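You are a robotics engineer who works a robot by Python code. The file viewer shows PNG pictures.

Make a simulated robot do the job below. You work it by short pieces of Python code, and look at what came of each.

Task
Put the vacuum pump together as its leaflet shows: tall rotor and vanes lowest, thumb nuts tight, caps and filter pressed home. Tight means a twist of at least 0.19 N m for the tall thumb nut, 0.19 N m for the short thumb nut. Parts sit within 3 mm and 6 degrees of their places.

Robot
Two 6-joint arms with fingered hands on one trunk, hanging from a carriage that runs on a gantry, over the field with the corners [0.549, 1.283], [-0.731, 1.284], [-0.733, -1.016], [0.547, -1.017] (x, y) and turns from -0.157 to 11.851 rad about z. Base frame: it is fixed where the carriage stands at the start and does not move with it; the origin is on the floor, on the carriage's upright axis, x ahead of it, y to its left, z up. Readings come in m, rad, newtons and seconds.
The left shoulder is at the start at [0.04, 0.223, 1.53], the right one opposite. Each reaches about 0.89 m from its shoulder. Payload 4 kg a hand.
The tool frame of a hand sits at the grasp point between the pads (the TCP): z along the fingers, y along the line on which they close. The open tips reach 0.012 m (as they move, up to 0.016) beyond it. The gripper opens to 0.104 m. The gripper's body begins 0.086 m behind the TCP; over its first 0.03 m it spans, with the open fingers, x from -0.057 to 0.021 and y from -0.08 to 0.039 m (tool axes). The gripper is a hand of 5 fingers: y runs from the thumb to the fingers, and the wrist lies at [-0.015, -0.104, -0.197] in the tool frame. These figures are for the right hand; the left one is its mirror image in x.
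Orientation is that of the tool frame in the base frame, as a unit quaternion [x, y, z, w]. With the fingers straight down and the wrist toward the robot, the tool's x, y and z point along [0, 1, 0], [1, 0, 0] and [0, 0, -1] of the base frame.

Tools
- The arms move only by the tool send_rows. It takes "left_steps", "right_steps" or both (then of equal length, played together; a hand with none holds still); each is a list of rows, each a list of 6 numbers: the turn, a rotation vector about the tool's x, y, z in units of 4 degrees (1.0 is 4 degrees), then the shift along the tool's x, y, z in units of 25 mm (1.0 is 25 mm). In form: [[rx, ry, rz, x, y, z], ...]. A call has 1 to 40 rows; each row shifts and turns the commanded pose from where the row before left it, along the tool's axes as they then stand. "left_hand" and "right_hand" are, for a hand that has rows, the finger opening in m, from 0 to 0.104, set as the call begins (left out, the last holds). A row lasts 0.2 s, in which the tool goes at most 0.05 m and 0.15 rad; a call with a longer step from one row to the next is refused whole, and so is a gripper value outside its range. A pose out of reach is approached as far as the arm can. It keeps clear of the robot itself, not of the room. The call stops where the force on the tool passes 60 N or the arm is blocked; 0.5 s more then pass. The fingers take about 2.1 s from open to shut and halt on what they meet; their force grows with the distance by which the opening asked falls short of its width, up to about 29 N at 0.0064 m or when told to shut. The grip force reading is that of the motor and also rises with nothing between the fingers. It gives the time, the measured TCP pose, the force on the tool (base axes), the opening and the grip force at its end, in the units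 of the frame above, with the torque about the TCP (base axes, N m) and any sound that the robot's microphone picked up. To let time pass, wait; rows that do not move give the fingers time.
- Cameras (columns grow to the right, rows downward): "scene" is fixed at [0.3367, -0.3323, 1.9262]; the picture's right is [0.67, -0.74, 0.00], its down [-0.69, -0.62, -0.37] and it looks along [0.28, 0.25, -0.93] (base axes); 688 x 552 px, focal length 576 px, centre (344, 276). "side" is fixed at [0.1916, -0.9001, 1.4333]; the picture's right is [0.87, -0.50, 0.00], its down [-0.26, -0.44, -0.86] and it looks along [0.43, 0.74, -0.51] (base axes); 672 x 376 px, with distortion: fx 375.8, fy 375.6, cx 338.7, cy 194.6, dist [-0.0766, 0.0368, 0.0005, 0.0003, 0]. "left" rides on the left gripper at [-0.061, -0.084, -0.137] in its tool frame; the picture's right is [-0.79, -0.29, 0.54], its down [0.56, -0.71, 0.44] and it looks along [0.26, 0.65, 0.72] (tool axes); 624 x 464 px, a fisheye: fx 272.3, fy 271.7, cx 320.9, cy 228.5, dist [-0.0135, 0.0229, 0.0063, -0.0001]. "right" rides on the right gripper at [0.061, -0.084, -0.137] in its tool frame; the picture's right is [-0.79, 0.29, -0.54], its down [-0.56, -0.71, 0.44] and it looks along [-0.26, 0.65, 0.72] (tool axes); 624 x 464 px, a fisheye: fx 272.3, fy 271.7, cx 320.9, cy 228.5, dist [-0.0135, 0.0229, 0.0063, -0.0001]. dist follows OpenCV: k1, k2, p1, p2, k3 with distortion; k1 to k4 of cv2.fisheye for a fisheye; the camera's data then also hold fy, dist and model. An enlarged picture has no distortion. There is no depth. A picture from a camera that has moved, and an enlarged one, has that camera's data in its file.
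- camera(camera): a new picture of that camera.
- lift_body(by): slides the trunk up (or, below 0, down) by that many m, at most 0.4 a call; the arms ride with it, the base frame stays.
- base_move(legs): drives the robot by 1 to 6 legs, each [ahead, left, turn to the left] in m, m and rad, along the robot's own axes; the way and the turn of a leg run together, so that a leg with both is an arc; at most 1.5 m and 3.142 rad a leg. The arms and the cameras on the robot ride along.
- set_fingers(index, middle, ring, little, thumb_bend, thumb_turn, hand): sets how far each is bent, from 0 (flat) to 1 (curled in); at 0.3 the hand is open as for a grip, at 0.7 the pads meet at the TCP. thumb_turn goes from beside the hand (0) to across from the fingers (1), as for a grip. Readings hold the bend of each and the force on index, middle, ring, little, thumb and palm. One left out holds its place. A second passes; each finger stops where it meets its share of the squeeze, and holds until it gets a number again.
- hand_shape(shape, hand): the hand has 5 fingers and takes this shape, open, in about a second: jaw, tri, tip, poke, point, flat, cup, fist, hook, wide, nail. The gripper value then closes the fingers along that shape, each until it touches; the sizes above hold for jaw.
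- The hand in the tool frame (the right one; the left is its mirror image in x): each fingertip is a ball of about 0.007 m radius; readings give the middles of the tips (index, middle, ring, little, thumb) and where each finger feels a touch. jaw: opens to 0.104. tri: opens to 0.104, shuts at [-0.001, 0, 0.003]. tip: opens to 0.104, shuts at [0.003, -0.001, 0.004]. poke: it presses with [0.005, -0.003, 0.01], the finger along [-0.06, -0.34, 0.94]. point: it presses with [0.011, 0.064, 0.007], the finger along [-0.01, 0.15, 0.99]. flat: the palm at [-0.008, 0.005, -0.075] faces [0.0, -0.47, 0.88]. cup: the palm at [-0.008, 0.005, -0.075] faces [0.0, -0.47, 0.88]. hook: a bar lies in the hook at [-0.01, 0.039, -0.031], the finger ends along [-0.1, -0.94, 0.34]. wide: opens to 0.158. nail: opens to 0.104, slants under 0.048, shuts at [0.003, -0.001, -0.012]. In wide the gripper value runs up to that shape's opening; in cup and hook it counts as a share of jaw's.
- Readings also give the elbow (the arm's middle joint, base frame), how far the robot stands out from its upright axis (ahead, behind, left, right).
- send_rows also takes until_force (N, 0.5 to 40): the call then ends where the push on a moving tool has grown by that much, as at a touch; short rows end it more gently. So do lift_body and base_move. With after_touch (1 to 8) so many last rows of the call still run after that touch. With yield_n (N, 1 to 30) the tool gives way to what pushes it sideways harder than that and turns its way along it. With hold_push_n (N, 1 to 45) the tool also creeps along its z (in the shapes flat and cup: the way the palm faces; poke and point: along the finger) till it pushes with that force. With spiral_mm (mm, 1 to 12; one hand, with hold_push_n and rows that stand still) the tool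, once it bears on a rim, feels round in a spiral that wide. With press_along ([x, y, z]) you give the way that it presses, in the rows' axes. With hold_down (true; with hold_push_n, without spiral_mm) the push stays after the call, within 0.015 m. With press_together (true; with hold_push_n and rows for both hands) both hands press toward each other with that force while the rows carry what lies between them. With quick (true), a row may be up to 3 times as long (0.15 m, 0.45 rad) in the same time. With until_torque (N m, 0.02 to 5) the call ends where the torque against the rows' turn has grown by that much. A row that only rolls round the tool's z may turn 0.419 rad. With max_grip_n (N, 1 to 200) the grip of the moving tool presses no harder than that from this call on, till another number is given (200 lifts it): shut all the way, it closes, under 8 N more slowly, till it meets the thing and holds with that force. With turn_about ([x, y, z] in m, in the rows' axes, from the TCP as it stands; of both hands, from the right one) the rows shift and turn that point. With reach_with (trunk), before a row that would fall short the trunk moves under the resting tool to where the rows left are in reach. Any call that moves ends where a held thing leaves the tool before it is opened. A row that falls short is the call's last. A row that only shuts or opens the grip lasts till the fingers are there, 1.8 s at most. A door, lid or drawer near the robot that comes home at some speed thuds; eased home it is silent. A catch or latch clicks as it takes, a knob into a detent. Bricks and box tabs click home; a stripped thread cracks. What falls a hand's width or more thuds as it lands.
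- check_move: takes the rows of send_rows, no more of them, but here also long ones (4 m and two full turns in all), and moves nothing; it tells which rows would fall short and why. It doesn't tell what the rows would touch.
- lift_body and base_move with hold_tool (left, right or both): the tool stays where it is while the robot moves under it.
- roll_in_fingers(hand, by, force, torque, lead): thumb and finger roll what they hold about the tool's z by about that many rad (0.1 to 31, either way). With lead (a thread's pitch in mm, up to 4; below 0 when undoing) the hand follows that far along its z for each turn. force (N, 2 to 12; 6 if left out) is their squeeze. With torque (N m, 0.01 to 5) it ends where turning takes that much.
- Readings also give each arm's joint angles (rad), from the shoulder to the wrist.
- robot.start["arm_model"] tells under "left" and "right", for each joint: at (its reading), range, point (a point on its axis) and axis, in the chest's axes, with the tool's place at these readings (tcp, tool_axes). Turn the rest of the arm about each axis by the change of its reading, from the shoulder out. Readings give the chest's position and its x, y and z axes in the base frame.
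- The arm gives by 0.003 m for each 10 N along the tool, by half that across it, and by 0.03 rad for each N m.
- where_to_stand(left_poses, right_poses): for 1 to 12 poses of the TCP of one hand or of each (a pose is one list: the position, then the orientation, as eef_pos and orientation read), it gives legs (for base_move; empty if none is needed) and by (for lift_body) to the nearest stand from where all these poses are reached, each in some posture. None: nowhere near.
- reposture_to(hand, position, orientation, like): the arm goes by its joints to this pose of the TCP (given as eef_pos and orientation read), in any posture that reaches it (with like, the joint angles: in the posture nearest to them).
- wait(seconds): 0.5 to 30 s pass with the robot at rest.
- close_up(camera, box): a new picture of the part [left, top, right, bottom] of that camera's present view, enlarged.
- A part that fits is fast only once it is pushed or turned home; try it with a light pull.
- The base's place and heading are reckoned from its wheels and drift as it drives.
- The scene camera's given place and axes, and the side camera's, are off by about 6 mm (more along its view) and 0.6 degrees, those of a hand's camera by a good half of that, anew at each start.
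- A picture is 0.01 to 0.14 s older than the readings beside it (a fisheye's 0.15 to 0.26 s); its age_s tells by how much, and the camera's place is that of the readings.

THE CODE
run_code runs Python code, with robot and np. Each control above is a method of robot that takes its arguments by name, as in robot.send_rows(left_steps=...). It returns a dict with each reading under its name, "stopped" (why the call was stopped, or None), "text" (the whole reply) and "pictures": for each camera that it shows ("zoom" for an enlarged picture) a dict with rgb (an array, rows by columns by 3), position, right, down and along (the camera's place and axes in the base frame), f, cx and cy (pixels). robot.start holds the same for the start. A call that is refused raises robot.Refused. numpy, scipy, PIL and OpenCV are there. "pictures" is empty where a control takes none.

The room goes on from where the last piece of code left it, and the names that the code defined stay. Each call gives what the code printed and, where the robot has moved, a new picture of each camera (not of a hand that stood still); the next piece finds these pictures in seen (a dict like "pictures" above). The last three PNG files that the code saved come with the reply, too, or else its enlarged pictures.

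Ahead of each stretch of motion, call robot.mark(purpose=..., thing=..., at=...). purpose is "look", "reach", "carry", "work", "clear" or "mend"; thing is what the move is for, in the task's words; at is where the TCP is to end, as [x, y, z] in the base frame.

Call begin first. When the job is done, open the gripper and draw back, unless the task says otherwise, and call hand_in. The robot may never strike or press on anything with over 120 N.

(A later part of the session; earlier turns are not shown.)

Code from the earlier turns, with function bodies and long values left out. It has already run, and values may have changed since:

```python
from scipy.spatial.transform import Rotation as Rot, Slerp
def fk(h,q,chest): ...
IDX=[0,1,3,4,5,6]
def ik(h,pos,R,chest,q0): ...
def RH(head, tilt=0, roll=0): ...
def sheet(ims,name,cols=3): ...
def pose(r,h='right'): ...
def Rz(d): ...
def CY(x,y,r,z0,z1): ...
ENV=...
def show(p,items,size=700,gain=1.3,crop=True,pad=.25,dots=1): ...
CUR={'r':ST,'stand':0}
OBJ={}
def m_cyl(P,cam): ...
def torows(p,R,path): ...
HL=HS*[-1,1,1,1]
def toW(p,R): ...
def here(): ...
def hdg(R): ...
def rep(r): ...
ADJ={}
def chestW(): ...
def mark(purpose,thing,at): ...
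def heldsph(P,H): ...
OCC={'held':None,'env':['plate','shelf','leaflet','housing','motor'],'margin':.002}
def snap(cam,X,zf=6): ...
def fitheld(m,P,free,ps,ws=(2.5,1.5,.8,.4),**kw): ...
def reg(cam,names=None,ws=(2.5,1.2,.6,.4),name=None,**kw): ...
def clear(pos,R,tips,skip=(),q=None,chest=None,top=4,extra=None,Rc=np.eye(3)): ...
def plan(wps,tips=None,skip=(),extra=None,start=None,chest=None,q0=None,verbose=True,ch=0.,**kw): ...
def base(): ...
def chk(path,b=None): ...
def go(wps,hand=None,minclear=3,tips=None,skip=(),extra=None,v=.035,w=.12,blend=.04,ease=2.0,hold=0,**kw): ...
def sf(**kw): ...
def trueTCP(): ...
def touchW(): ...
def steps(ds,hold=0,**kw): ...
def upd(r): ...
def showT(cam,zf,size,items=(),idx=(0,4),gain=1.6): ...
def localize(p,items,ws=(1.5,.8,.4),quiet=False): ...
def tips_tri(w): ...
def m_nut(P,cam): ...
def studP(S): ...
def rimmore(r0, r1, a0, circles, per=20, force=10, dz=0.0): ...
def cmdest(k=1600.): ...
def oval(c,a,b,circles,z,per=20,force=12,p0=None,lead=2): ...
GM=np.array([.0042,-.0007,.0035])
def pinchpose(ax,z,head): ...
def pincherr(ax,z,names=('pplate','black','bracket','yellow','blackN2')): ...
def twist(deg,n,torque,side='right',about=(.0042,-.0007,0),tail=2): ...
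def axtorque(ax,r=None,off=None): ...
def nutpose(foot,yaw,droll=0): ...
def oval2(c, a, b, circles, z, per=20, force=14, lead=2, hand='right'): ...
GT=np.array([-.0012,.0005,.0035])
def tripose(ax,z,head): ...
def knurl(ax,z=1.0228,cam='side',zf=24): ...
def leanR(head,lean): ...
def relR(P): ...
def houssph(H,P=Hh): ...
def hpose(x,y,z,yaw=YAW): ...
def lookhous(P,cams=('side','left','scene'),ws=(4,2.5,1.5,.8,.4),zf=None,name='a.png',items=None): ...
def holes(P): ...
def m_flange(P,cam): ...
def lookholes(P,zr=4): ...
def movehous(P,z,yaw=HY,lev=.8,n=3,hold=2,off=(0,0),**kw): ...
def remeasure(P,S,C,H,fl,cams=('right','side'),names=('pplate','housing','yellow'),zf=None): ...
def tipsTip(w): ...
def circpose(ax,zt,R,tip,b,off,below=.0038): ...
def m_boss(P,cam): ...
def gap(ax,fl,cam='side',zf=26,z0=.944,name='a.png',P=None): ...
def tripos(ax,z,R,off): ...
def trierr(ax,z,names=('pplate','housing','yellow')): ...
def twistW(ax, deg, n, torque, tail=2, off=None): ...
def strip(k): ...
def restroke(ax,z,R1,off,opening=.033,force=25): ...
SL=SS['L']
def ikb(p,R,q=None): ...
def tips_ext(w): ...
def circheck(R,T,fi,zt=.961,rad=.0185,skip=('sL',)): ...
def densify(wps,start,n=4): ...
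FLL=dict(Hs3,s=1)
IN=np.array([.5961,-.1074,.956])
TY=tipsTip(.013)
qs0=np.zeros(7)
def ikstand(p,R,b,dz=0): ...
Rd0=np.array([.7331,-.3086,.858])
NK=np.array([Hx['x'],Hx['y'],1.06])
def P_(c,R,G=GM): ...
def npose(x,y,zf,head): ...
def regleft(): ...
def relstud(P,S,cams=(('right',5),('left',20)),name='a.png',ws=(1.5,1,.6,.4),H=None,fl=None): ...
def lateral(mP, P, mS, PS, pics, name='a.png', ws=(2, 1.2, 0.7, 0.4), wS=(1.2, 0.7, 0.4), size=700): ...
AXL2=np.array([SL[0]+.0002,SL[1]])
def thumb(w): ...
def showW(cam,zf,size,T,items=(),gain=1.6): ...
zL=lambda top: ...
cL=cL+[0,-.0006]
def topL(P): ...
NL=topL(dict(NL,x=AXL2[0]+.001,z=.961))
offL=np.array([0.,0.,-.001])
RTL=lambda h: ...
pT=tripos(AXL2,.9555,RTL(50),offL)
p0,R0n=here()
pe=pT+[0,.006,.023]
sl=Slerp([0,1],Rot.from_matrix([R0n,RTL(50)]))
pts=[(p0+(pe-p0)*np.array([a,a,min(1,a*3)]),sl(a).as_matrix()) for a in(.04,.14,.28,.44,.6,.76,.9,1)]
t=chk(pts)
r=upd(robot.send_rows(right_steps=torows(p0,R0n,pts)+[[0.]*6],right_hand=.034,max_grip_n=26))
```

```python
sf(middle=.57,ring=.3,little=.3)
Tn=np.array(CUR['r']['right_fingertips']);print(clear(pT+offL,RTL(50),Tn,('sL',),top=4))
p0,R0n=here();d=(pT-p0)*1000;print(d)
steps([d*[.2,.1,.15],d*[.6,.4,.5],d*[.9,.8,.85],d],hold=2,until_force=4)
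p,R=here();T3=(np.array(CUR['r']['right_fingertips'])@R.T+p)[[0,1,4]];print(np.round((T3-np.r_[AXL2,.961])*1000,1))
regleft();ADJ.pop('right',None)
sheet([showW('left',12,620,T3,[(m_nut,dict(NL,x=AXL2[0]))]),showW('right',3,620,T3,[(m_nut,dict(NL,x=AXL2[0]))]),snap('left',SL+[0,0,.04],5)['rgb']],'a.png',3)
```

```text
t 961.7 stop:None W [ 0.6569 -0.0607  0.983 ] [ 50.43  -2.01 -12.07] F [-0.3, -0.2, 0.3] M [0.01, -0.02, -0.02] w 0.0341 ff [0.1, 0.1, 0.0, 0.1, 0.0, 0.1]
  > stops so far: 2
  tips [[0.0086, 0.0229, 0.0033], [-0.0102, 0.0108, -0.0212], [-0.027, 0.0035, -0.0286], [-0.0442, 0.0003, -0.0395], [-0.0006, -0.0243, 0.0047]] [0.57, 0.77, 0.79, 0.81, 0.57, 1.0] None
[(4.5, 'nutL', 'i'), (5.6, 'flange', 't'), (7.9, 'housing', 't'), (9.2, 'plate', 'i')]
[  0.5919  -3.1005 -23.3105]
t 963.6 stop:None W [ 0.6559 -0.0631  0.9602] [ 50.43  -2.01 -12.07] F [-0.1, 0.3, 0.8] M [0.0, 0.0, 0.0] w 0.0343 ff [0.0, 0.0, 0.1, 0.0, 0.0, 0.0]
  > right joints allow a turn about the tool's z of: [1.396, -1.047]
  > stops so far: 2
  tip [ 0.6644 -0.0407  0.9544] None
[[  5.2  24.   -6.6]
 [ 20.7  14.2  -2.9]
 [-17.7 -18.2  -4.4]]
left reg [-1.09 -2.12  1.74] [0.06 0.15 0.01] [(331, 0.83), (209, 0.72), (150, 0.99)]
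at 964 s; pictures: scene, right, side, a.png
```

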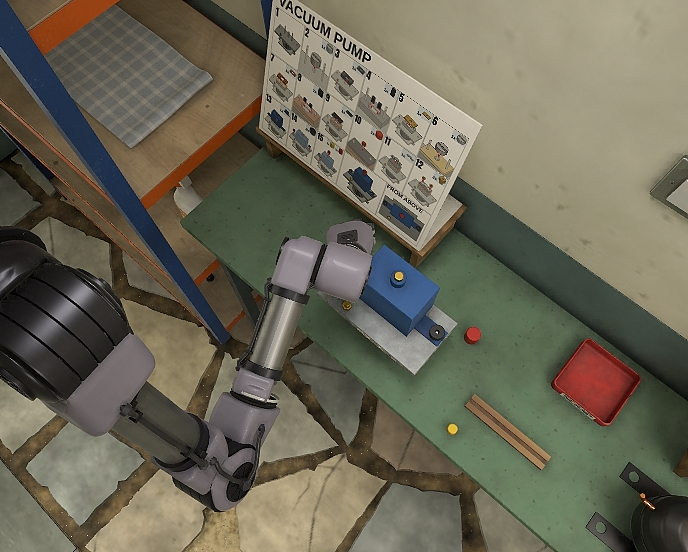

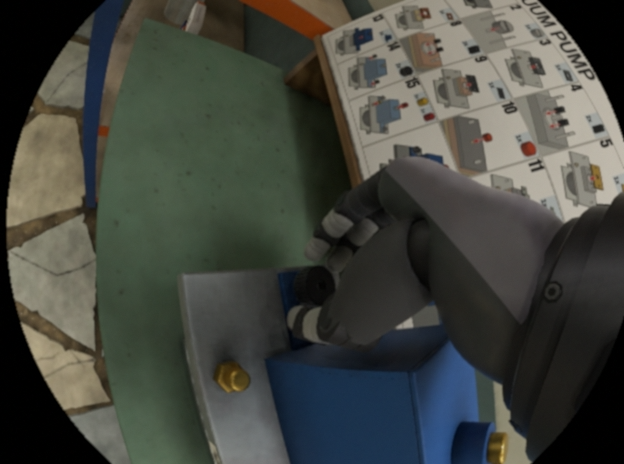

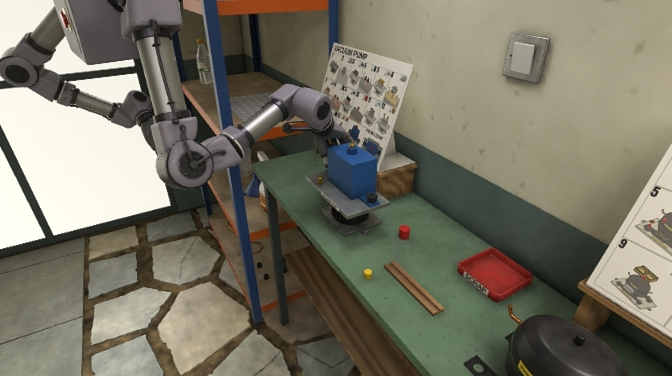

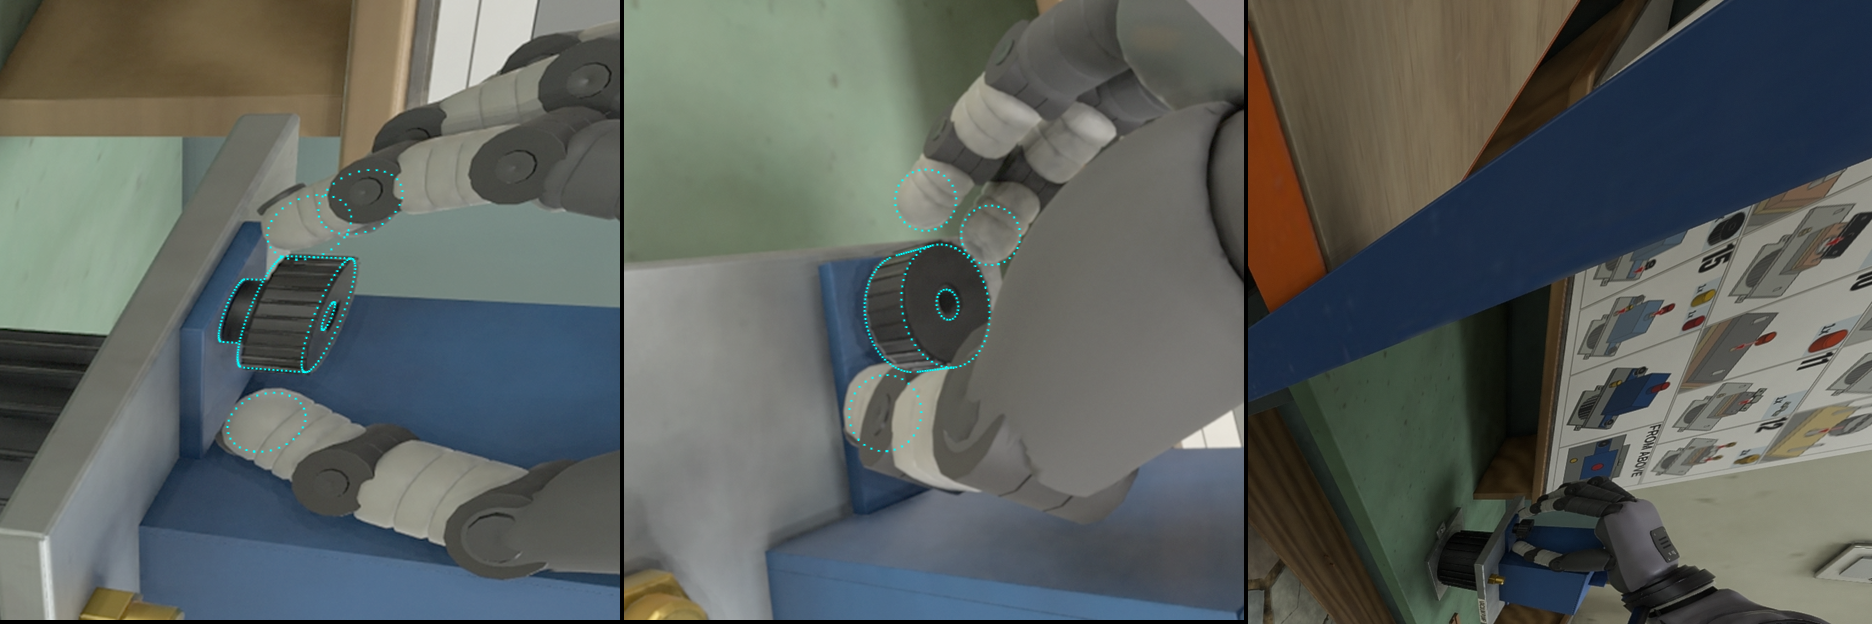

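```python
print(CUR['r']['right_fingertips'],CUR['r']['right_bend'])
steps([[1.5,-.8,-.7]],hold=0)
mark('work','short thumb nut',here()[0])
sf(index=.85,middle=.85,thumb_bend=.85)
for i in range(2):
    if CUR['r']['right_finger forces'][4]>17: break
    r=upd(robot.wait(seconds=.5));rep(r)
print(CUR['r']['right_fingertips'],CUR['r']['right_finger_force'],touchW() if CUR['r'].get('right_touch') else None,'torque',axtorque(np.r_[AXL2,.957],off=offL))
Tn=np.array(CUR['r']['right_fingertips']);p0,R0n=here();c=p0+R0n@GT
for dg in(0,15,25,30,35): print(dg,clear(c+Rz(-dg)@(p0-c)+offL,Rz(-dg)@R0n,Tn,('sL','nutL'),top=3))
sheet([snap('left',SL+[0,0,.005],18)['rgb'],snap('right',SL,3.5)['rgb']],'a.png',2)
```

```text
[[0.0086, 0.0229, 0.0033], [-0.01, 0.0251, 0.0034], [-0.0292, 0.0403, -0.003], [-0.0479, 0.025, -0.0174], [-0.0006, -0.0243, 0.0047]] [0.57, 0.56, 0.46, 0.59, 0.57, 1.0]
t 964.3 stop:None W [ 0.6591 -0.0623  0.9593] [ 50.43  -2.01 -12.07] F [0.5, 0.3, 0.1] M [-0.01, 0.04, 0.04] w 0.0343 ff [0.0, 0.0, 0.0, 0.0, 0.0, 0.0]
  > right joints allow a turn about the tool's z of: [1.396, -1.222]
  > stops so far: 2
  tip [ 0.6676 -0.0399  0.9535] None
t 965.5 stop:None W [ 0.6581 -0.0647  0.9578] [ 50.56  -2.17 -11.99] F [-2.0, -3.4, 0.6] M [-0.04, 0.06, 0.07] w 0.0165 ff [10.0, 9.7, 0.0, 0.0, 22.6, 0.1]
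  > stops so far: 2
  tips [[0.0072, 0.015, 0.0027], [-0.0103, 0.0148, 0.0002], [-0.0308, 0.0594, -0.0002], [-0.054, 0.0497, -0.0163], [0.0029, -0.016, 0.003]] [0.65, 0.66, 0.3, 0.37, 0.63, 1.0] [[0.0053, 0.0124, 0.0032], [-0.0084, 0.0104, 0.0008], None, None, [0.0025, -0.0128, 0.0035]]
[[0.0072, 0.015, 0.0027], [-0.0103, 0.0148, 0.0002], [-0.0308, 0.0594, -0.0002], [-0.054, 0.0497, -0.0163], [0.0029, -0.016, 0.003]] 21.1 [array([ 0.6624, -0.0524,  0.9531]), array([ 0.6712, -0.062 ,  0.9584]), None, None, array([ 0.6486, -0.0736,  0.9543])] torque 0.073
0 [(2.7, 'flange', 'i'), (6.8, 'plate', 'i'), (10.2, 'housing', 't')]
15 [(2.6, 'flange', 'i'), (6.8, 'plate', 'i'), (14.5, 'housing', 'palm')]
25 [(2.6, 'flange', 'i'), (6.8, 'plate', 'i'), (11.3, 'housing', 'palm')]
30 [(2.6, 'flange', 'i'), (6.8, 'plate', 'i'), (9.3, 'housing', 'palm')]
35 [(2.6, 'flange', 'i'), (6.3, 'housing', 'l'), (6.8, 'plate', 'i')]
at 966 s; pictures: scene, right, side, a.png
```

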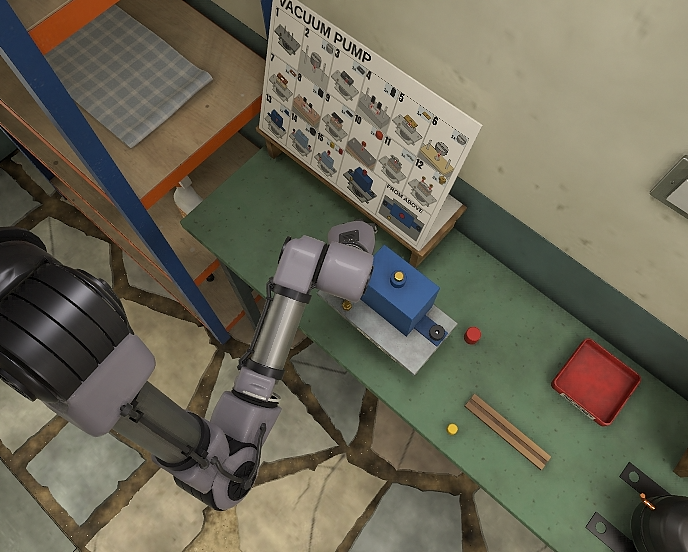

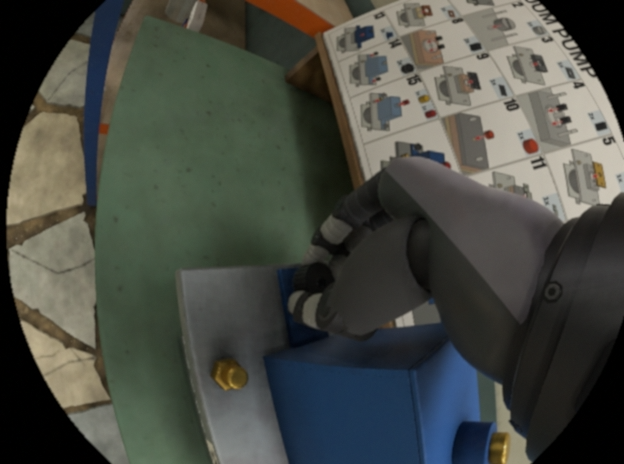

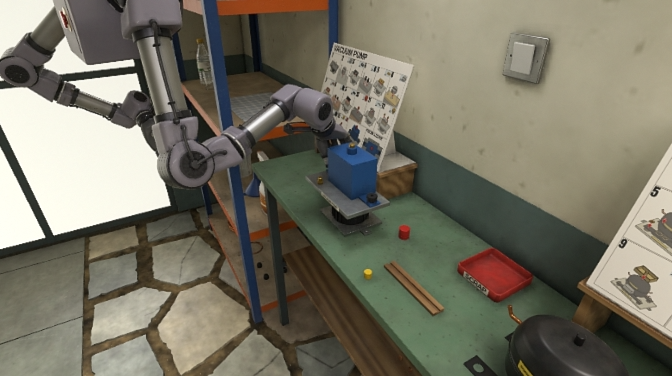

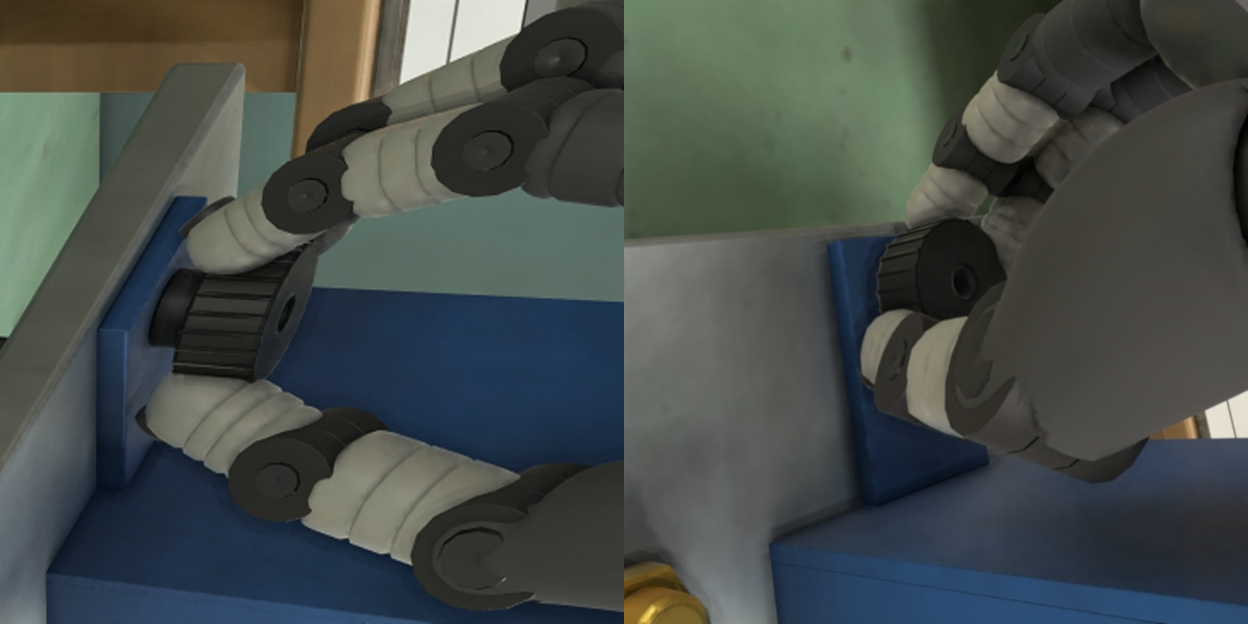

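```python
def twistL(deg,n,torque,rise=.0006,shift=(0,0)):
    p0,R0n=here();c=p0+R0n@GT;pts=[(c+Rz(-deg*k/n)@(p0-c)+np.r_[shift,rise]*min(1,k/3),Rz(-deg*k/n)@R0n) for k in range(1,n+1)]
    t=chk(pts);assert t.startswith('every'),t
    h0=hdg(R0n)[0];r=upd(robot.send_rows(right_steps=torows(p0,R0n,pts)+[[0.]*6]*2,until_torque=torque));rep(r)
    print('turned',round(h0-hdg(here()[1])[0],2),'axis torque',axtorque(np.r_[AXL2,.957],r,offL),touchW() if r.get('right_touch') else None,r['right_fingertips']);return r
def knL(): return snap('left',np.r_[AXL2,.955],30)['rgb']
kA=knL();r=twistL(34,12,.25,shift=(-.0005,-.0008));kB=knL()
tq=[axtorque(np.r_[AXL2,.957],upd(robot.wait(seconds=.5)),offL) for i in range(2)];print(tq,CUR['r']['right_wrist_force'])
sheet([(255*(k/255.)**(1/2)).astype(np.uint8) for k in(kA,kB)],'a.png',2)
```

```text
t 968.4 stop:None W [ 0.6577 -0.063   0.9582] [ 16.54  -2.36 -12.21] F [-3.5, -0.1, 0.9] M [0.03, 0.06, 0.2] w 0.0164 ff [11.8, 10.5, 0.0, 0.0, 22.8, 0.0]
  > right joints allow a turn about the tool's z of: [0.698, -1.571]
  > stops so far: 2
turned 34.02 axis torque 0.209 [array([ 0.6677, -0.0568,  0.9537]), array([ 0.6711, -0.0674,  0.9582]), None, None, array([ 0.6459, -0.0675,  0.9553])] [[0.0072, 0.015, 0.0027], [-0.01, 0.0161, 0.0008], [-0.0308, 0.0594, -0.0002], [-0.054, 0.0497, -0.0163], [-0.0007, -0.0163, 0.0022]]
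[0.229, 0.188] [-3.8, -0.3, -0.1]
at 969 s; pictures: scene, right, side, a.png
```

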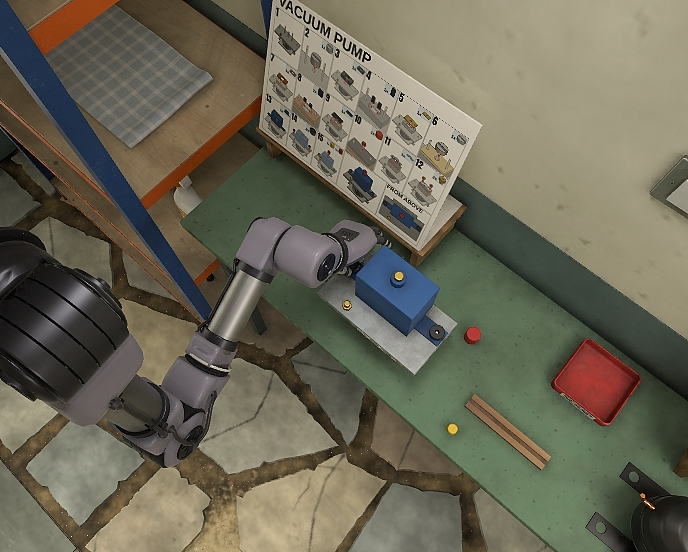

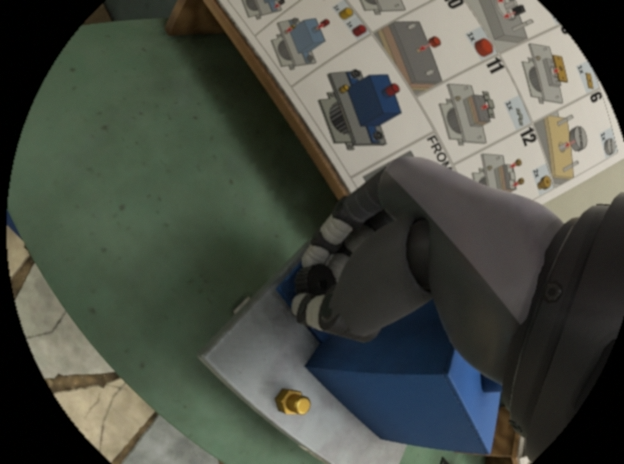

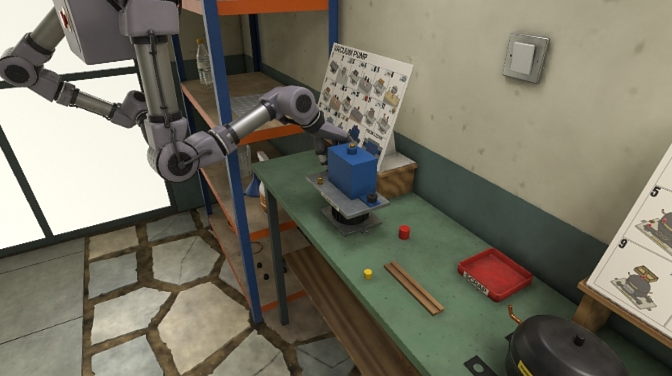

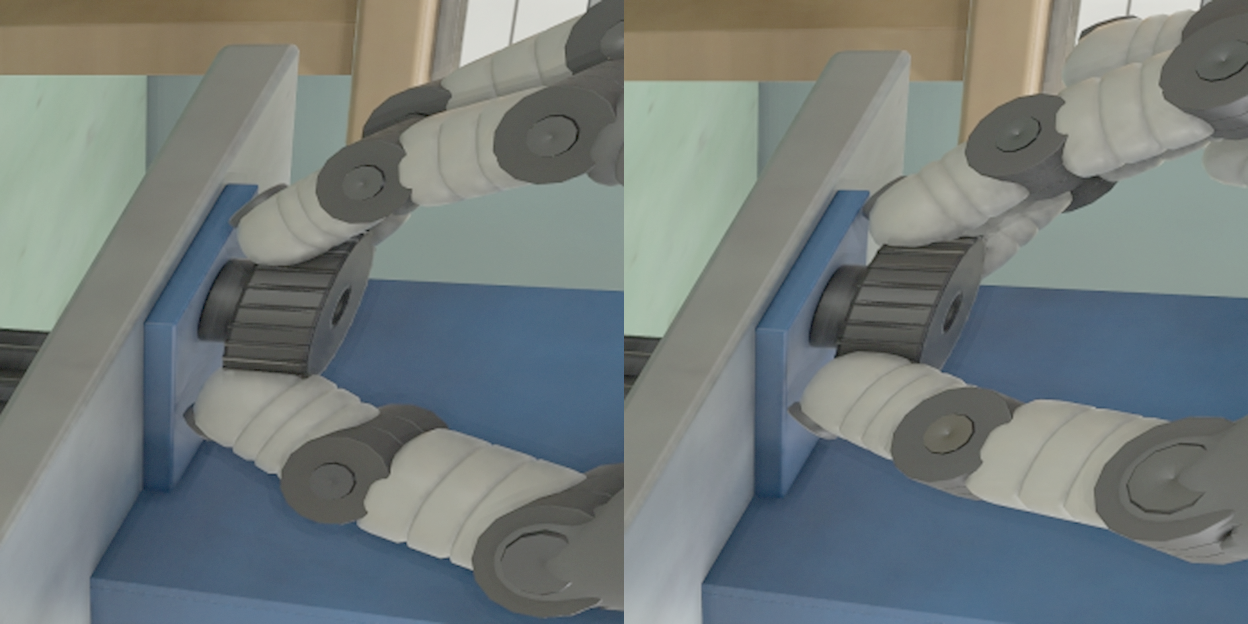

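```python
def strokeL(goal=.31):
    sf(index=.57,middle=.57,thumb_bend=.57)
    if max(CUR['r']['right_finger forces'])>.6 or CUR['r']['right_width']<.028: rep(upd(robot.wait(seconds=.5)))
    assert max(CUR['r']['right_finger forces'])<1
    R1=RTL(50);pT=np.array([.6577,-.0642,.9592]);p0,R0n=here();c0=p0+R0n@GT;c1=pT+R1@GT;sl=Slerp([0,1],Rot.from_matrix([R0n,R1]))
    pts=[(c0+(c1-c0)*a-sl(a).as_matrix()@GT,sl(a).as_matrix()) for a in(.12,.31,.5,.69,.88,1)]
    r=upd(robot.send_rows(right_steps=torows(p0,R0n,pts)+[[0.]*6]));rep(r);d=(pT-here()[0])*1000;print('left to go',d)
    if np.abs(d).max()>1.8: steps([list(d*.6)])
    sf(index=.85,middle=.85,thumb_bend=.85)
    if CUR['r']['right_finger forces'][4]<17: rep(upd(robot.wait(seconds=.5)))
    t0=axtorque(np.r_[AXL2,.957],off=offL);print('torque before',t0)
    F=np.array(CUR['r']['right_wrist_force'][:2]);kA=knL()
    r=twistL(34,12,goal-np.clip(t0,-.08,.08)*.8,rise=.0004,shift=np.clip(F/1600*.5,-.001,.001));kB=knL()
    tq=[axtorque(np.r_[AXL2,.957],upd(robot.wait(seconds=.5)),offL) for i in range(2)];print(tq,CUR['r']['right_wrist_force'])
    sheet([(255*(k/255.)**(1/2)).astype(np.uint8) for k in(kA,kB)],'a.png',2);return tq
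tq=strokeL()
```

```text
t 970.6 stop:None W [ 0.6601 -0.0619  0.9594] [ 16.28  -1.82 -12.13] F [0.5, 0.6, -0.4] M [0.0, -0.01, 0.0] w 0.0373 ff [0.0, 0.0, 0.0, 0.0, 0.0, 0.1]
  > stops so far: 2
  tips [[0.0074, 0.026, 0.0036], [-0.0103, 0.0261, 0.0048], [-0.0308, 0.0594, -0.0002], [-0.0545, 0.0539, -0.0178], [0.0002, -0.0261, 0.0032]] [0.56, 0.56, 0.3, 0.31, 0.49, 1.0] None
t 972.3 stop:None W [ 0.6585 -0.0652  0.959 ] [ 50.07  -2.01 -11.97] F [-0.7, 0.3, -0.4] M [-0.02, 0.01, 0.01] w 0.037 ff [0.0, 0.1, 0.0, 0.1, 0.0, 0.0]
  > right joints allow a turn about the tool's z of: [1.396, -1.222]
  > stops so far: 2
left to go [-0.8038  1.0244  0.2   ]
t 973.3 stop:None W [ 0.6584 -0.0661  0.9589] [ 49.95  -2.14 -11.9 ] F [1.3, -3.2, 0.5] M [-0.03, 0.03, 0.07] w 0.0179 ff [10.6, 8.7, 0.0, 0.0, 21.4, 0.0]
  > stops so far: 2
  tips [[0.0077, 0.0172, 0.0031], [-0.0104, 0.015, 0.001], [-0.0308, 0.0594, -0.0002], [-0.0547, 0.0555, -0.0186], [0.0012, -0.0148, 0.003]] [0.63, 0.66, 0.3, 0.3, 0.65, 1.0] [[0.0075, 0.0119, 0.0029], [-0.0076, 0.0116, -0.0002], None, None, [0.0025, -0.0105, 0.0027]]
torque before 0.071
t 977.7 stop:None W [ 0.6576 -0.065   0.9588] [ 16.56  -2.29 -11.73] F [-4.9, 0.4, -0.7] M [0.02, 0.01, 0.3] w 0.0181 ff [12.1, 9.4, 0.0, 0.0, 24.8, 0.0]
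  > right joints allow a turn about the tool's z of: [0.873, -1.571]
  > stops so far: 2
turned 33.39 axis torque 0.297 [array([ 0.6689, -0.0569,  0.9543]), array([ 0.6702, -0.0699,  0.9596]), None, None, array([ 0.6473, -0.07  ,  0.9563])] [[0.0066, 0.0157, 0.002], [-0.0104, 0.015, 0.001], [-0.0308, 0.0594, -0.0002], [-0.0547, 0.0555, -0.0186], [-0.0036, -0.0149, 0.0026]]
[0.346, 0.287] [-5.4, 1.1, 0.5]
at 979 s; pictures: scene, side, a.png
```

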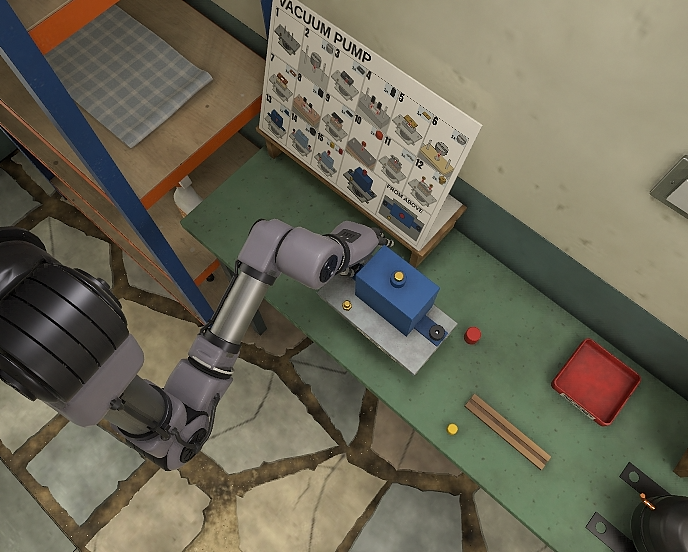

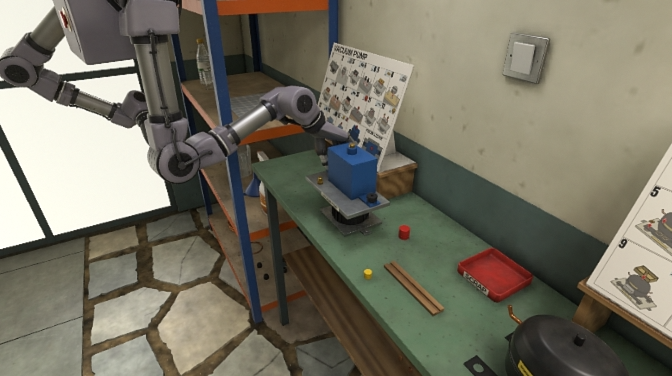

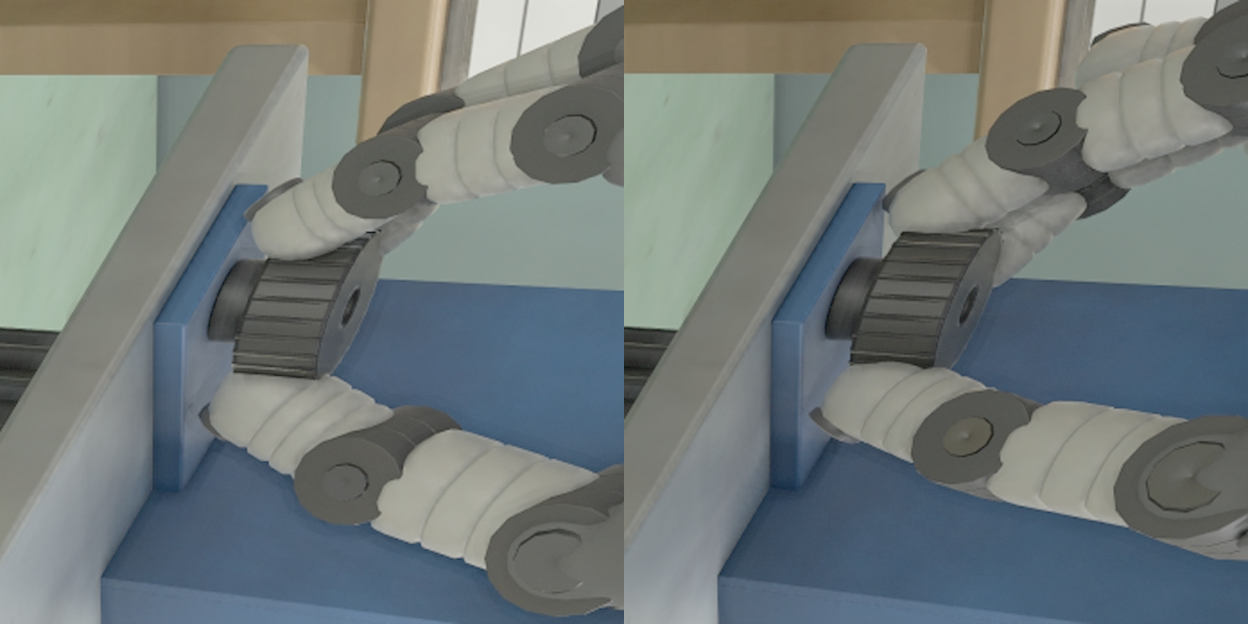

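```python
mark('clear','short thumb nut',here()[0]+[0,.006,.1])
sf(index=.57,middle=.57,thumb_bend=.57)
assert max(CUR['r']['right_finger forces'])<1
Tn=np.array(CUR['r']['right_fingertips']);p0,R0n=here()
Yc=dict(OBJ['yellow'],rx=0,ry=0);RYp=RH(-52,1,10);pY=np.array([Yc['x'],Yc['y'],.8497])-RYp@GM-[0,0,-.001]
w1=[(p0+[0,.003,.03],R0n),(p0+[-.012,.002,.095],RH(12,0,-8)),(np.array([.61,-.11,1.075]),RH(-8,0,-4))]
path1=plan(w1,tips=Tn,skip=('sL',),blend=.025);q1=plan.q
w2=[(np.array([.585,-.20,1.05]),RH(-35,-4,0)),(np.array([.575,-.31,.985]),RH(-48,-4,2)),(pY+[0,.004,.06],RYp),(pY+[0,0,.018],RYp)]
path2=plan(w2,tips=tips_ext(.034),start=path1[-1],q0=q1,blend=.04);q2=plan.q;print(chk(path1+path2))
RYq=RH(-80,1,10);pI=np.r_[IN[:2],IN[2]+.0117+.006]-RYq@GM
exy=heldsph(Yc,(GM+RYp.T@[0,0,.0036],RYp.T))
w3=[(pY+[0,.004,.06],RYp),(np.array([.565,-.30,.975]),RH(-62,0,6)),(np.array([.567,-.18,.995]),RH(-76,1,10)),(pI+[-.008,-.005,.014],RYq),(pI,RYq)]
path3=plan(w3,tips=TY,start=(pY,RYp),q0=q2,extra=exy,skip=('yellow','table'),blend=.03);print(chk((path1+path2)[1::2]+path3))
```

```text
t 980.0 stop:None W [ 0.6589 -0.0648  0.9599] [ 16.17  -2.08 -11.76] F [-0.9, -0.3, -0.6] M [0.0, -0.02, 0.02] w 0.0377 ff [0.1, 0.0, 0.1, 0.0, 0.0, 0.1]
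  > stops so far: 2
  tips [[0.0081, 0.0256, 0.004], [-0.0103, 0.0254, 0.003], [-0.0308, 0.0594, -0.0002], [-0.0547, 0.0555, -0.0186], [-0.0006, -0.0267, 0.003]] [0.56, 0.56, 0.3, 0.3, 0.52, 1.0] None
8 rows ikerr 0.0000 margins [0.91 0.48 0.04 2.82 0.35 2.54] |j6|>1.30 qend [-0.24  0.34  2.47 -0.01 -1.66  0.47] 
   [(6.5, 'nutL', 'i', 0.0), (6.6, 'housing', 'l', 0.0), (9.5, 'flange', 'i', 0.0), (12.2, 'neck', 'r', 0.96), (12.3, 'plate', 'i', 0.0), (34.1, 'inlet', 't', 0.0)]
14 rows ikerr 0.0231 margins [0.   0.78 0.04 2.65 0.36 0.41] |j6|>0.60 qend [-0.75  0.91  1.58 -0.12 -0.6   1.95] 
   [(3.5, 'housing', 'i', 0.28), (4.5, 'neck', 'r', 0.04), (14.8, 'yellow', 't', 0.98), (21.2, 'table', 'm', 0.98), (30.7, 'rail', 'i', 0.98), (40.1, 'plate', 't', 0.63)]
right hand would fall short: row 13, 14, 15, 16, 17, 18, 19, 20 (row 13: the arm can't take that pose from this posture; short by 0.015 m and 0.07 rad; another posture of the arm reaches the last pose; with reach_with the robot looks for a place from which the rows are in reach)
13 rows ikerr 0.0069 margins [0.   0.27 0.29 2.08 0.34 0.4 ] |j6|>0.58 qend [-0.22 -0.13  2.05 -0.79 -1.59  1.47] 
   [(5.5, 'inlet', 'held', 0.98), (11.8, 'housing', 'i', 0.98), (23.4, 'plate', 'held', 0.45), (30.2, 'rail', 'i', 0.0), (41.1, 'neck', 'i', 0.98), (43.8, 'motor', 'i', 0.98)]
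right hand would fall short: row 7, 8, 9, 10, 11, 12, 13, 14, 15, 16, 17 (row 7: the arm can't take that pose from this posture; short by 0.048 m and 0.157 rad; another posture of the arm reaches the last pose; with reach_with the robot looks for a place from which the rows are in reach)
at 980 s; pictures: scene, right, side
```

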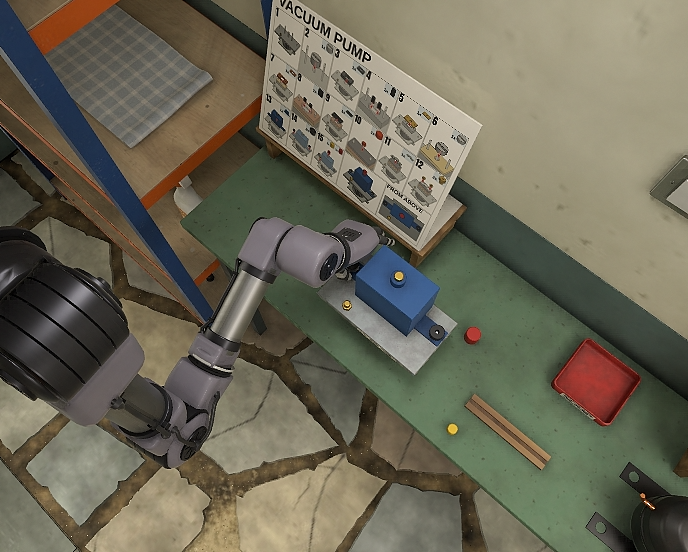

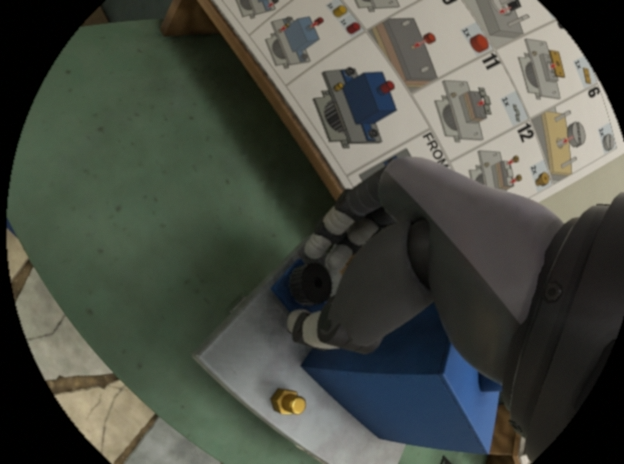

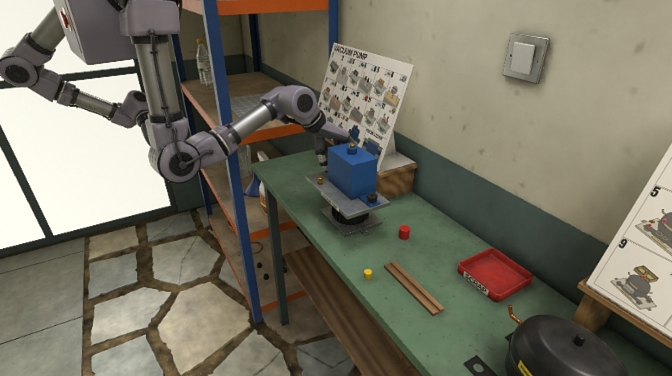

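```python
b1=base();Rch=chestW()[1];qn=np.array(CUR['r']['right_joint angles'])
def ikW(p,R,q,c): return ik('right',Rch.T@(p-c)+c,Rch.T@R,c,q)
def fkW(q,c):
    p,R,_=fk('right',q,c);return Rch@(p-c)+c,Rch@R
c0=chestW()[0];print((fkW(qn,c0)[0]-here()[0])*1000)
def ikpath(p,R,q,c):
    p0,R0_=fkW(q,c);sl=Slerp([0,1],Rot.from_matrix([R0_,R]))
    for a in np.linspace(.2,1,5): q,e=ikW(p0+(p-p0)*a,sl(a).as_matrix(),q,c)
    return q,e
qseed=np.zeros(7);qseed[IDX]=[-.4,.7,1.6,0,-.8,1.2]
for dz in(0,.05,.09):
    c=c0+[0,0,dz];print('dz',dz)
    for name,p,R,seed in(('ypick-40',pY,RH(-40,1,8),qseed),('ypick-55',pY,RH(-55,1,8),qseed),('ypick-70',pY,RH(-70,1,8),qseed),('ymid',np.array([.56,-.30,.97]),RH(-65,1,8),qseed),('inlet',pI-[0,0,.016],RH(-80,1,8),qs0),('rpick',Rd0,RH(-30),qseed),('rmid',np.array([.70,-.25,1.09]),RH(-30),qs0),('rplace',NK+[0,0,.035],RH(-30),qs0)):
        q,e=ikpath(p,R,seed,c);print('   ',name,'e%.3f'%e,np.round(q[IDX],2))
```

```text
[ 0.7624 -0.4713 -0.481 ]
dz 0
    ypick-40 e0.000 [-0.7   0.87  1.48 -0.1  -0.42  1.7 ]
    ypick-55 e0.000 [-0.65  0.81  1.54 -0.09 -0.67  1.83]
    ypick-70 e0.000 [-0.56  0.75  1.56 -0.08 -0.92  1.93]
    ymid e0.001 [-1.    1.27  2.13  0.02 -1.21  2.43]
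    inlet e0.000 [-0.21 -0.13  1.99 -0.78 -1.59  1.49]
    rpick e0.000 [-0.02  0.55  1.31  0.11 -0.82  0.78]
    rmid e0.000 [-0.37  1.25  2.16  0.46 -1.27  1.4 ]
    rplace e0.000 [-0.11  0.56  2.33  0.07 -1.75  0.92]
dz 0.05
    ypick-40 e0.000 [-0.53  0.7   1.29 -0.07 -0.34  1.47]
    ypick-55 e0.000 [-0.49  0.66  1.32 -0.16 -0.57  1.71]
    ypick-70 e0.000 [-0.43  0.61  1.34 -0.18 -0.79  1.86]
    ymid e0.000 [-0.69  0.77  1.97 -0.11 -1.18  1.93]
    inlet e0.000 [-0.24 -0.11  1.85 -0.77 -1.47  1.61]
    rpick e0.000 [ 0.06  0.47  1.08  0.05 -0.66  0.75]
    rmid e0.000 [-0.24  0.89  2.05  0.28 -1.33  1.11]
    rplace e0.000 [-0.17  0.47  2.23 -0.02 -1.6   0.88]
dz 0.09
    ypick-40 e0.000 [-0.4   0.61  1.08 -0.09 -0.25  1.37]
    ypick-55 e0.000 [-0.38  0.57  1.11 -0.25 -0.45  1.69]
    ypick-70 e0.000 [-0.33  0.53  1.14 -0.27 -0.67  1.86]
    ymid e0.000 [-0.6   0.62  1.82 -0.19 -1.1   1.83]
    inlet e0.000 [-0.24 -0.09  1.72 -0.77 -1.38  1.7 ]
    rpick e0.000 [ 0.16  0.42  0.83 -0.   -0.49  0.74]
    rmid e0.000 [-0.22  0.75  1.95  0.19 -1.27  1.02]
    rplace e0.000 [-0.21  0.41  2.13 -0.08 -1.47  0.86]
at 980 s; pictures: none, as the robot has not moved
```

```python
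p0,R0n=here()
for dz in(0,.015,.03,.045,.06): print(dz,clear(p0+[0,0,dz],R0n,Tn,('sL',),top=2))
cU=c0+[0,0,.06];st=(p0+[0,0,.06],R0n);kwp=dict(chest=cU,ch=b1[2])
RYp=RH(-58,1,9);pY=np.array([Yc['x'],Yc['y'],.8497])-RYp@GM-[0,0,-.001]
w1=[(st[0]+[-.03,.002,.04],RH(4,0,-10)),(np.array([.585,-.12,1.062]),RH(-22,0,-4)),(np.array([.568,-.22,1.02]),RH(-45,0,2)),(np.array([.565,-.33,.94]),RH(-56,0,7)),(pY+[0,.002,.045],RYp),(pY+[0,0,.018],RYp)]
for T in(Tn,tipsTip(.03)): path1=plan(w1,tips=T,skip=('sL',),start=st,blend=.035,**kwp)
q1=plan.q
def chkU(path,dz=.06,step=1):
    P=[(p-[0,0,dz],R) for p,R in path];return chk(P)
print(chkU(path1))
RYq=RH(-80,1,9);pI=np.r_[IN[:2],IN[2]+.0112+.006]-RYq@GM
exy=heldsph(Yc,(GM+RYp.T@[0,0,.0036],RYp.T))
w3=[(pY+[-.002,.012,.05],RYp),(np.array([.558,-.29,.97]),RH(-66,1,8)),(np.array([.565,-.18,.992]),RH(-77,1,9)),(pI+[-.007,-.005,.012],RYq),(pI,RYq)]
path3=plan(w3,tips=TY,start=(pY,RYp),q0=q1,extra=exy,skip=('yellow','table'),blend=.03,**kwp);print(len(path1),len(path3),chkU(path1+path3+[(pI-[0,0,.02],RYq)]))
```

```text
0 [(5.6, 'housing', 'l'), (5.8, 'flange', 'i')]
0.015 [(8.2, 'nutL', 'i'), (9.5, 'housing', 'l')]
0.03 [(16.4, 'housing', 'l'), (19.0, 'nutL', 'i')]
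0.045 [(22.2, 'housing', 'l'), (32.7, 'nutL', 'i')]
0.06 [(23.2, 'housing', 't'), (47.1, 'nutL', 'i')]
18 rows ikerr 0.0000 margins [0.46 0.41 0.22 2.59 0.57 1.17] |j6|>0.61 qend [-0.51  0.67  1.36 -0.16 -0.61  1.78] 
   [(4.0, 'neck', 'r', 0.22), (6.6, 'housing', 'r', 0.34), (15.9, 'yellow', 't', 0.98), (22.4, 'table', 'm', 0.98), (27.0, 'plate', 't', 0.71), (30.8, 'rail', 'i', 0.98)]
18 rows ikerr 0.0000 margins [0.46 0.41 0.22 2.59 0.57 1.17] |j6|>0.61 qend [-0.51  0.67  1.36 -0.16 -0.61  1.78] 
   [(12.0, 'housing', 'i', 0.38), (12.8, 'yellow', 'i', 0.98), (22.8, 'table', 't', 0.98), (26.2, 'plate', 't', 0.71), (27.3, 'neck', 'i', 0.31), (33.0, 'rail', 'i', 0.98)]
every row is in reach
13 rows ikerr 0.0000 margins [0.49 0.29 0.49 2.09 0.5  1.11] |j6|>0.58 qend [-0.25 -0.11  1.87 -0.77 -1.47  1.6 ] 
   [(5.0, 'inlet', 'held', 0.98), (11.2, 'housing', 'i', 0.98), (18.4, 'plate', 'held', 0.42), (31.6, 'rail', 'i', 0.0), (40.5, 'neck', 'i', 0.98), (43.3, 'motor', 'i', 0.98)]
18 13 every row is in reach
at 980 s; pictures: scene, side
```

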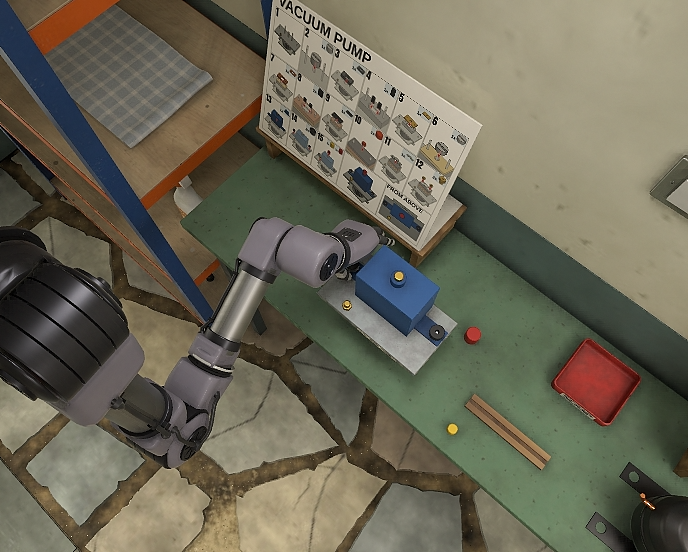

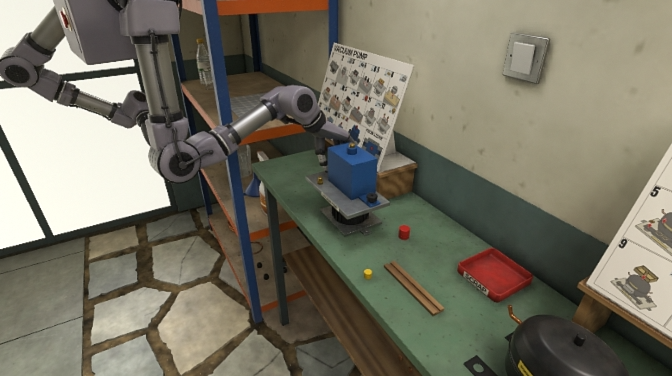

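```python
pl_,Rl_=toW(*pose(CUR['r'],'left'));X=HL[:,:3]@Rl_.T+pl_+[0,0,.06];print({k:round(float((ENV[k](X)-HL[:,3]).min())*1000) for k in('post','rack1','rack2','table')})
r=upd(robot.lift_body(by=.06));rep(r);print(chestW()[0])
mark('reach','yellow cap',pY)
p0,R0n=here()
w1=[(p0+[-.035,.004,.045],RH(4,0,-10)),(np.array([.572,-.115,1.074]),RH(-22,0,-4)),(np.array([.556,-.22,1.025]),RH(-45,0,2)),(np.array([.563,-.33,.94]),RH(-56,0,7)),(pY+[0,.002,.045],RYp),(pY+[0,0,.018],RYp)]
plan(w1,tips=tipsTip(.03),skip=('sL',),blend=.035);assert plan.worst>10
go(w1,hand=.032,tips=Tn,skip=('sL',),blend=.035,minclear=8,hold=2,max_grip_n=200)
print(CUR['r']['right_fingertips'])
OCC['held']=None;ADJ.pop('right',None)
reg('right',['pplate','foot','yellow','red'],prior=(.008,.0005),ws=(4,2.5,1.2,.6,.4))
pt,Rt=trueTCP();e=(np.array([Yc['x'],Yc['y'],.8497])-(pt+Rt@GM))*1000;print('to go',e,'true-here',(pt-here()[0])*1000,hdg(Rt))
sheet([showT('side',14,640,[(m_cyl,Yc)]),showT('right',4,640,[(m_cyl,Yc)])],'a.png',2)
```

```text
{'post': 142, 'rack1': 136, 'rack2': 181, 'table': 257}
t 981.3 stop:None W [ 0.6589 -0.0667  1.0193] [ 16.15  -2.27 -11.9 ] F [0.2, -0.2, -0.5] M [-0.01, -0.05, -0.01] w 0.0372 ff [0.1, 0.0, 0.1, 0.0, 0.0, 0.0]
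  > stops so far: 2
[0.1988 0.1777 1.4823]
18 rows ikerr 0.0000 margins [0.44 0.4  0.17 2.57 0.55 1.17] |j6|>0.61 qend [-0.51  0.67  1.36 -0.16 -0.61  1.78] 
   [(12.8, 'yellow', 'i', 0.99), (22.8, 'table', 't', 0.99), (23.2, 'housing', 't', 0.0), (30.2, 'plate', 't', 0.72), (33.0, 'rail', 'i', 0.99), (42.5, 'neck', 'i', 0.32)]
18 rows ikerr 0.0000 margins [0.44 0.4  0.17 2.57 0.55 1.17] |j6|>0.61 qend [-0.51  0.67  1.36 -0.16 -0.61  1.78] 
   [(15.9, 'yellow', 't', 0.99), (16.6, 'housing', 'r', 0.06), (17.9, 'neck', 'r', 0.21), (22.4, 'table', 'm', 0.99), (30.8, 'plate', 't', 0.73), (30.8, 'rail', 'i', 0.99)]
t 985.4 stop:None W [ 0.5659 -0.3888  0.8705] [-57.99   0.7    9.11] F [0.3, 1.5, -0.4] M [-0.04, -0.01, -0.05] w 0.031 ff [0.1, 0.0, 0.0, 0.0, 0.0, 0.1]
  > right joints allow a turn about the tool's z of: [2.269, -0.524]
  > stops so far: 2
  miss mm [ 1.36  0.28 -1.01] deg [0.31 0.07 0.01]
[[0.007, 0.022, 0.0034], [-0.0096, -0.0044, -0.047], [-0.026, -0.0077, -0.0557], [-0.0426, -0.01, -0.062], [0.0006, -0.0228, 0.0029]]
['yellow', 'red']
right reg [-1.01  0.06  0.26] [ 0. -0. -0.] [(80, 0.99), (169, 0.92)]
to go [  0.4972  -1.1599 -17.2412] true-here [-1.8557  0.8672 -0.7596] [-57.9956   0.701    9.1104]
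at 985 s; pictures: scene, right, left, side, a.png
```

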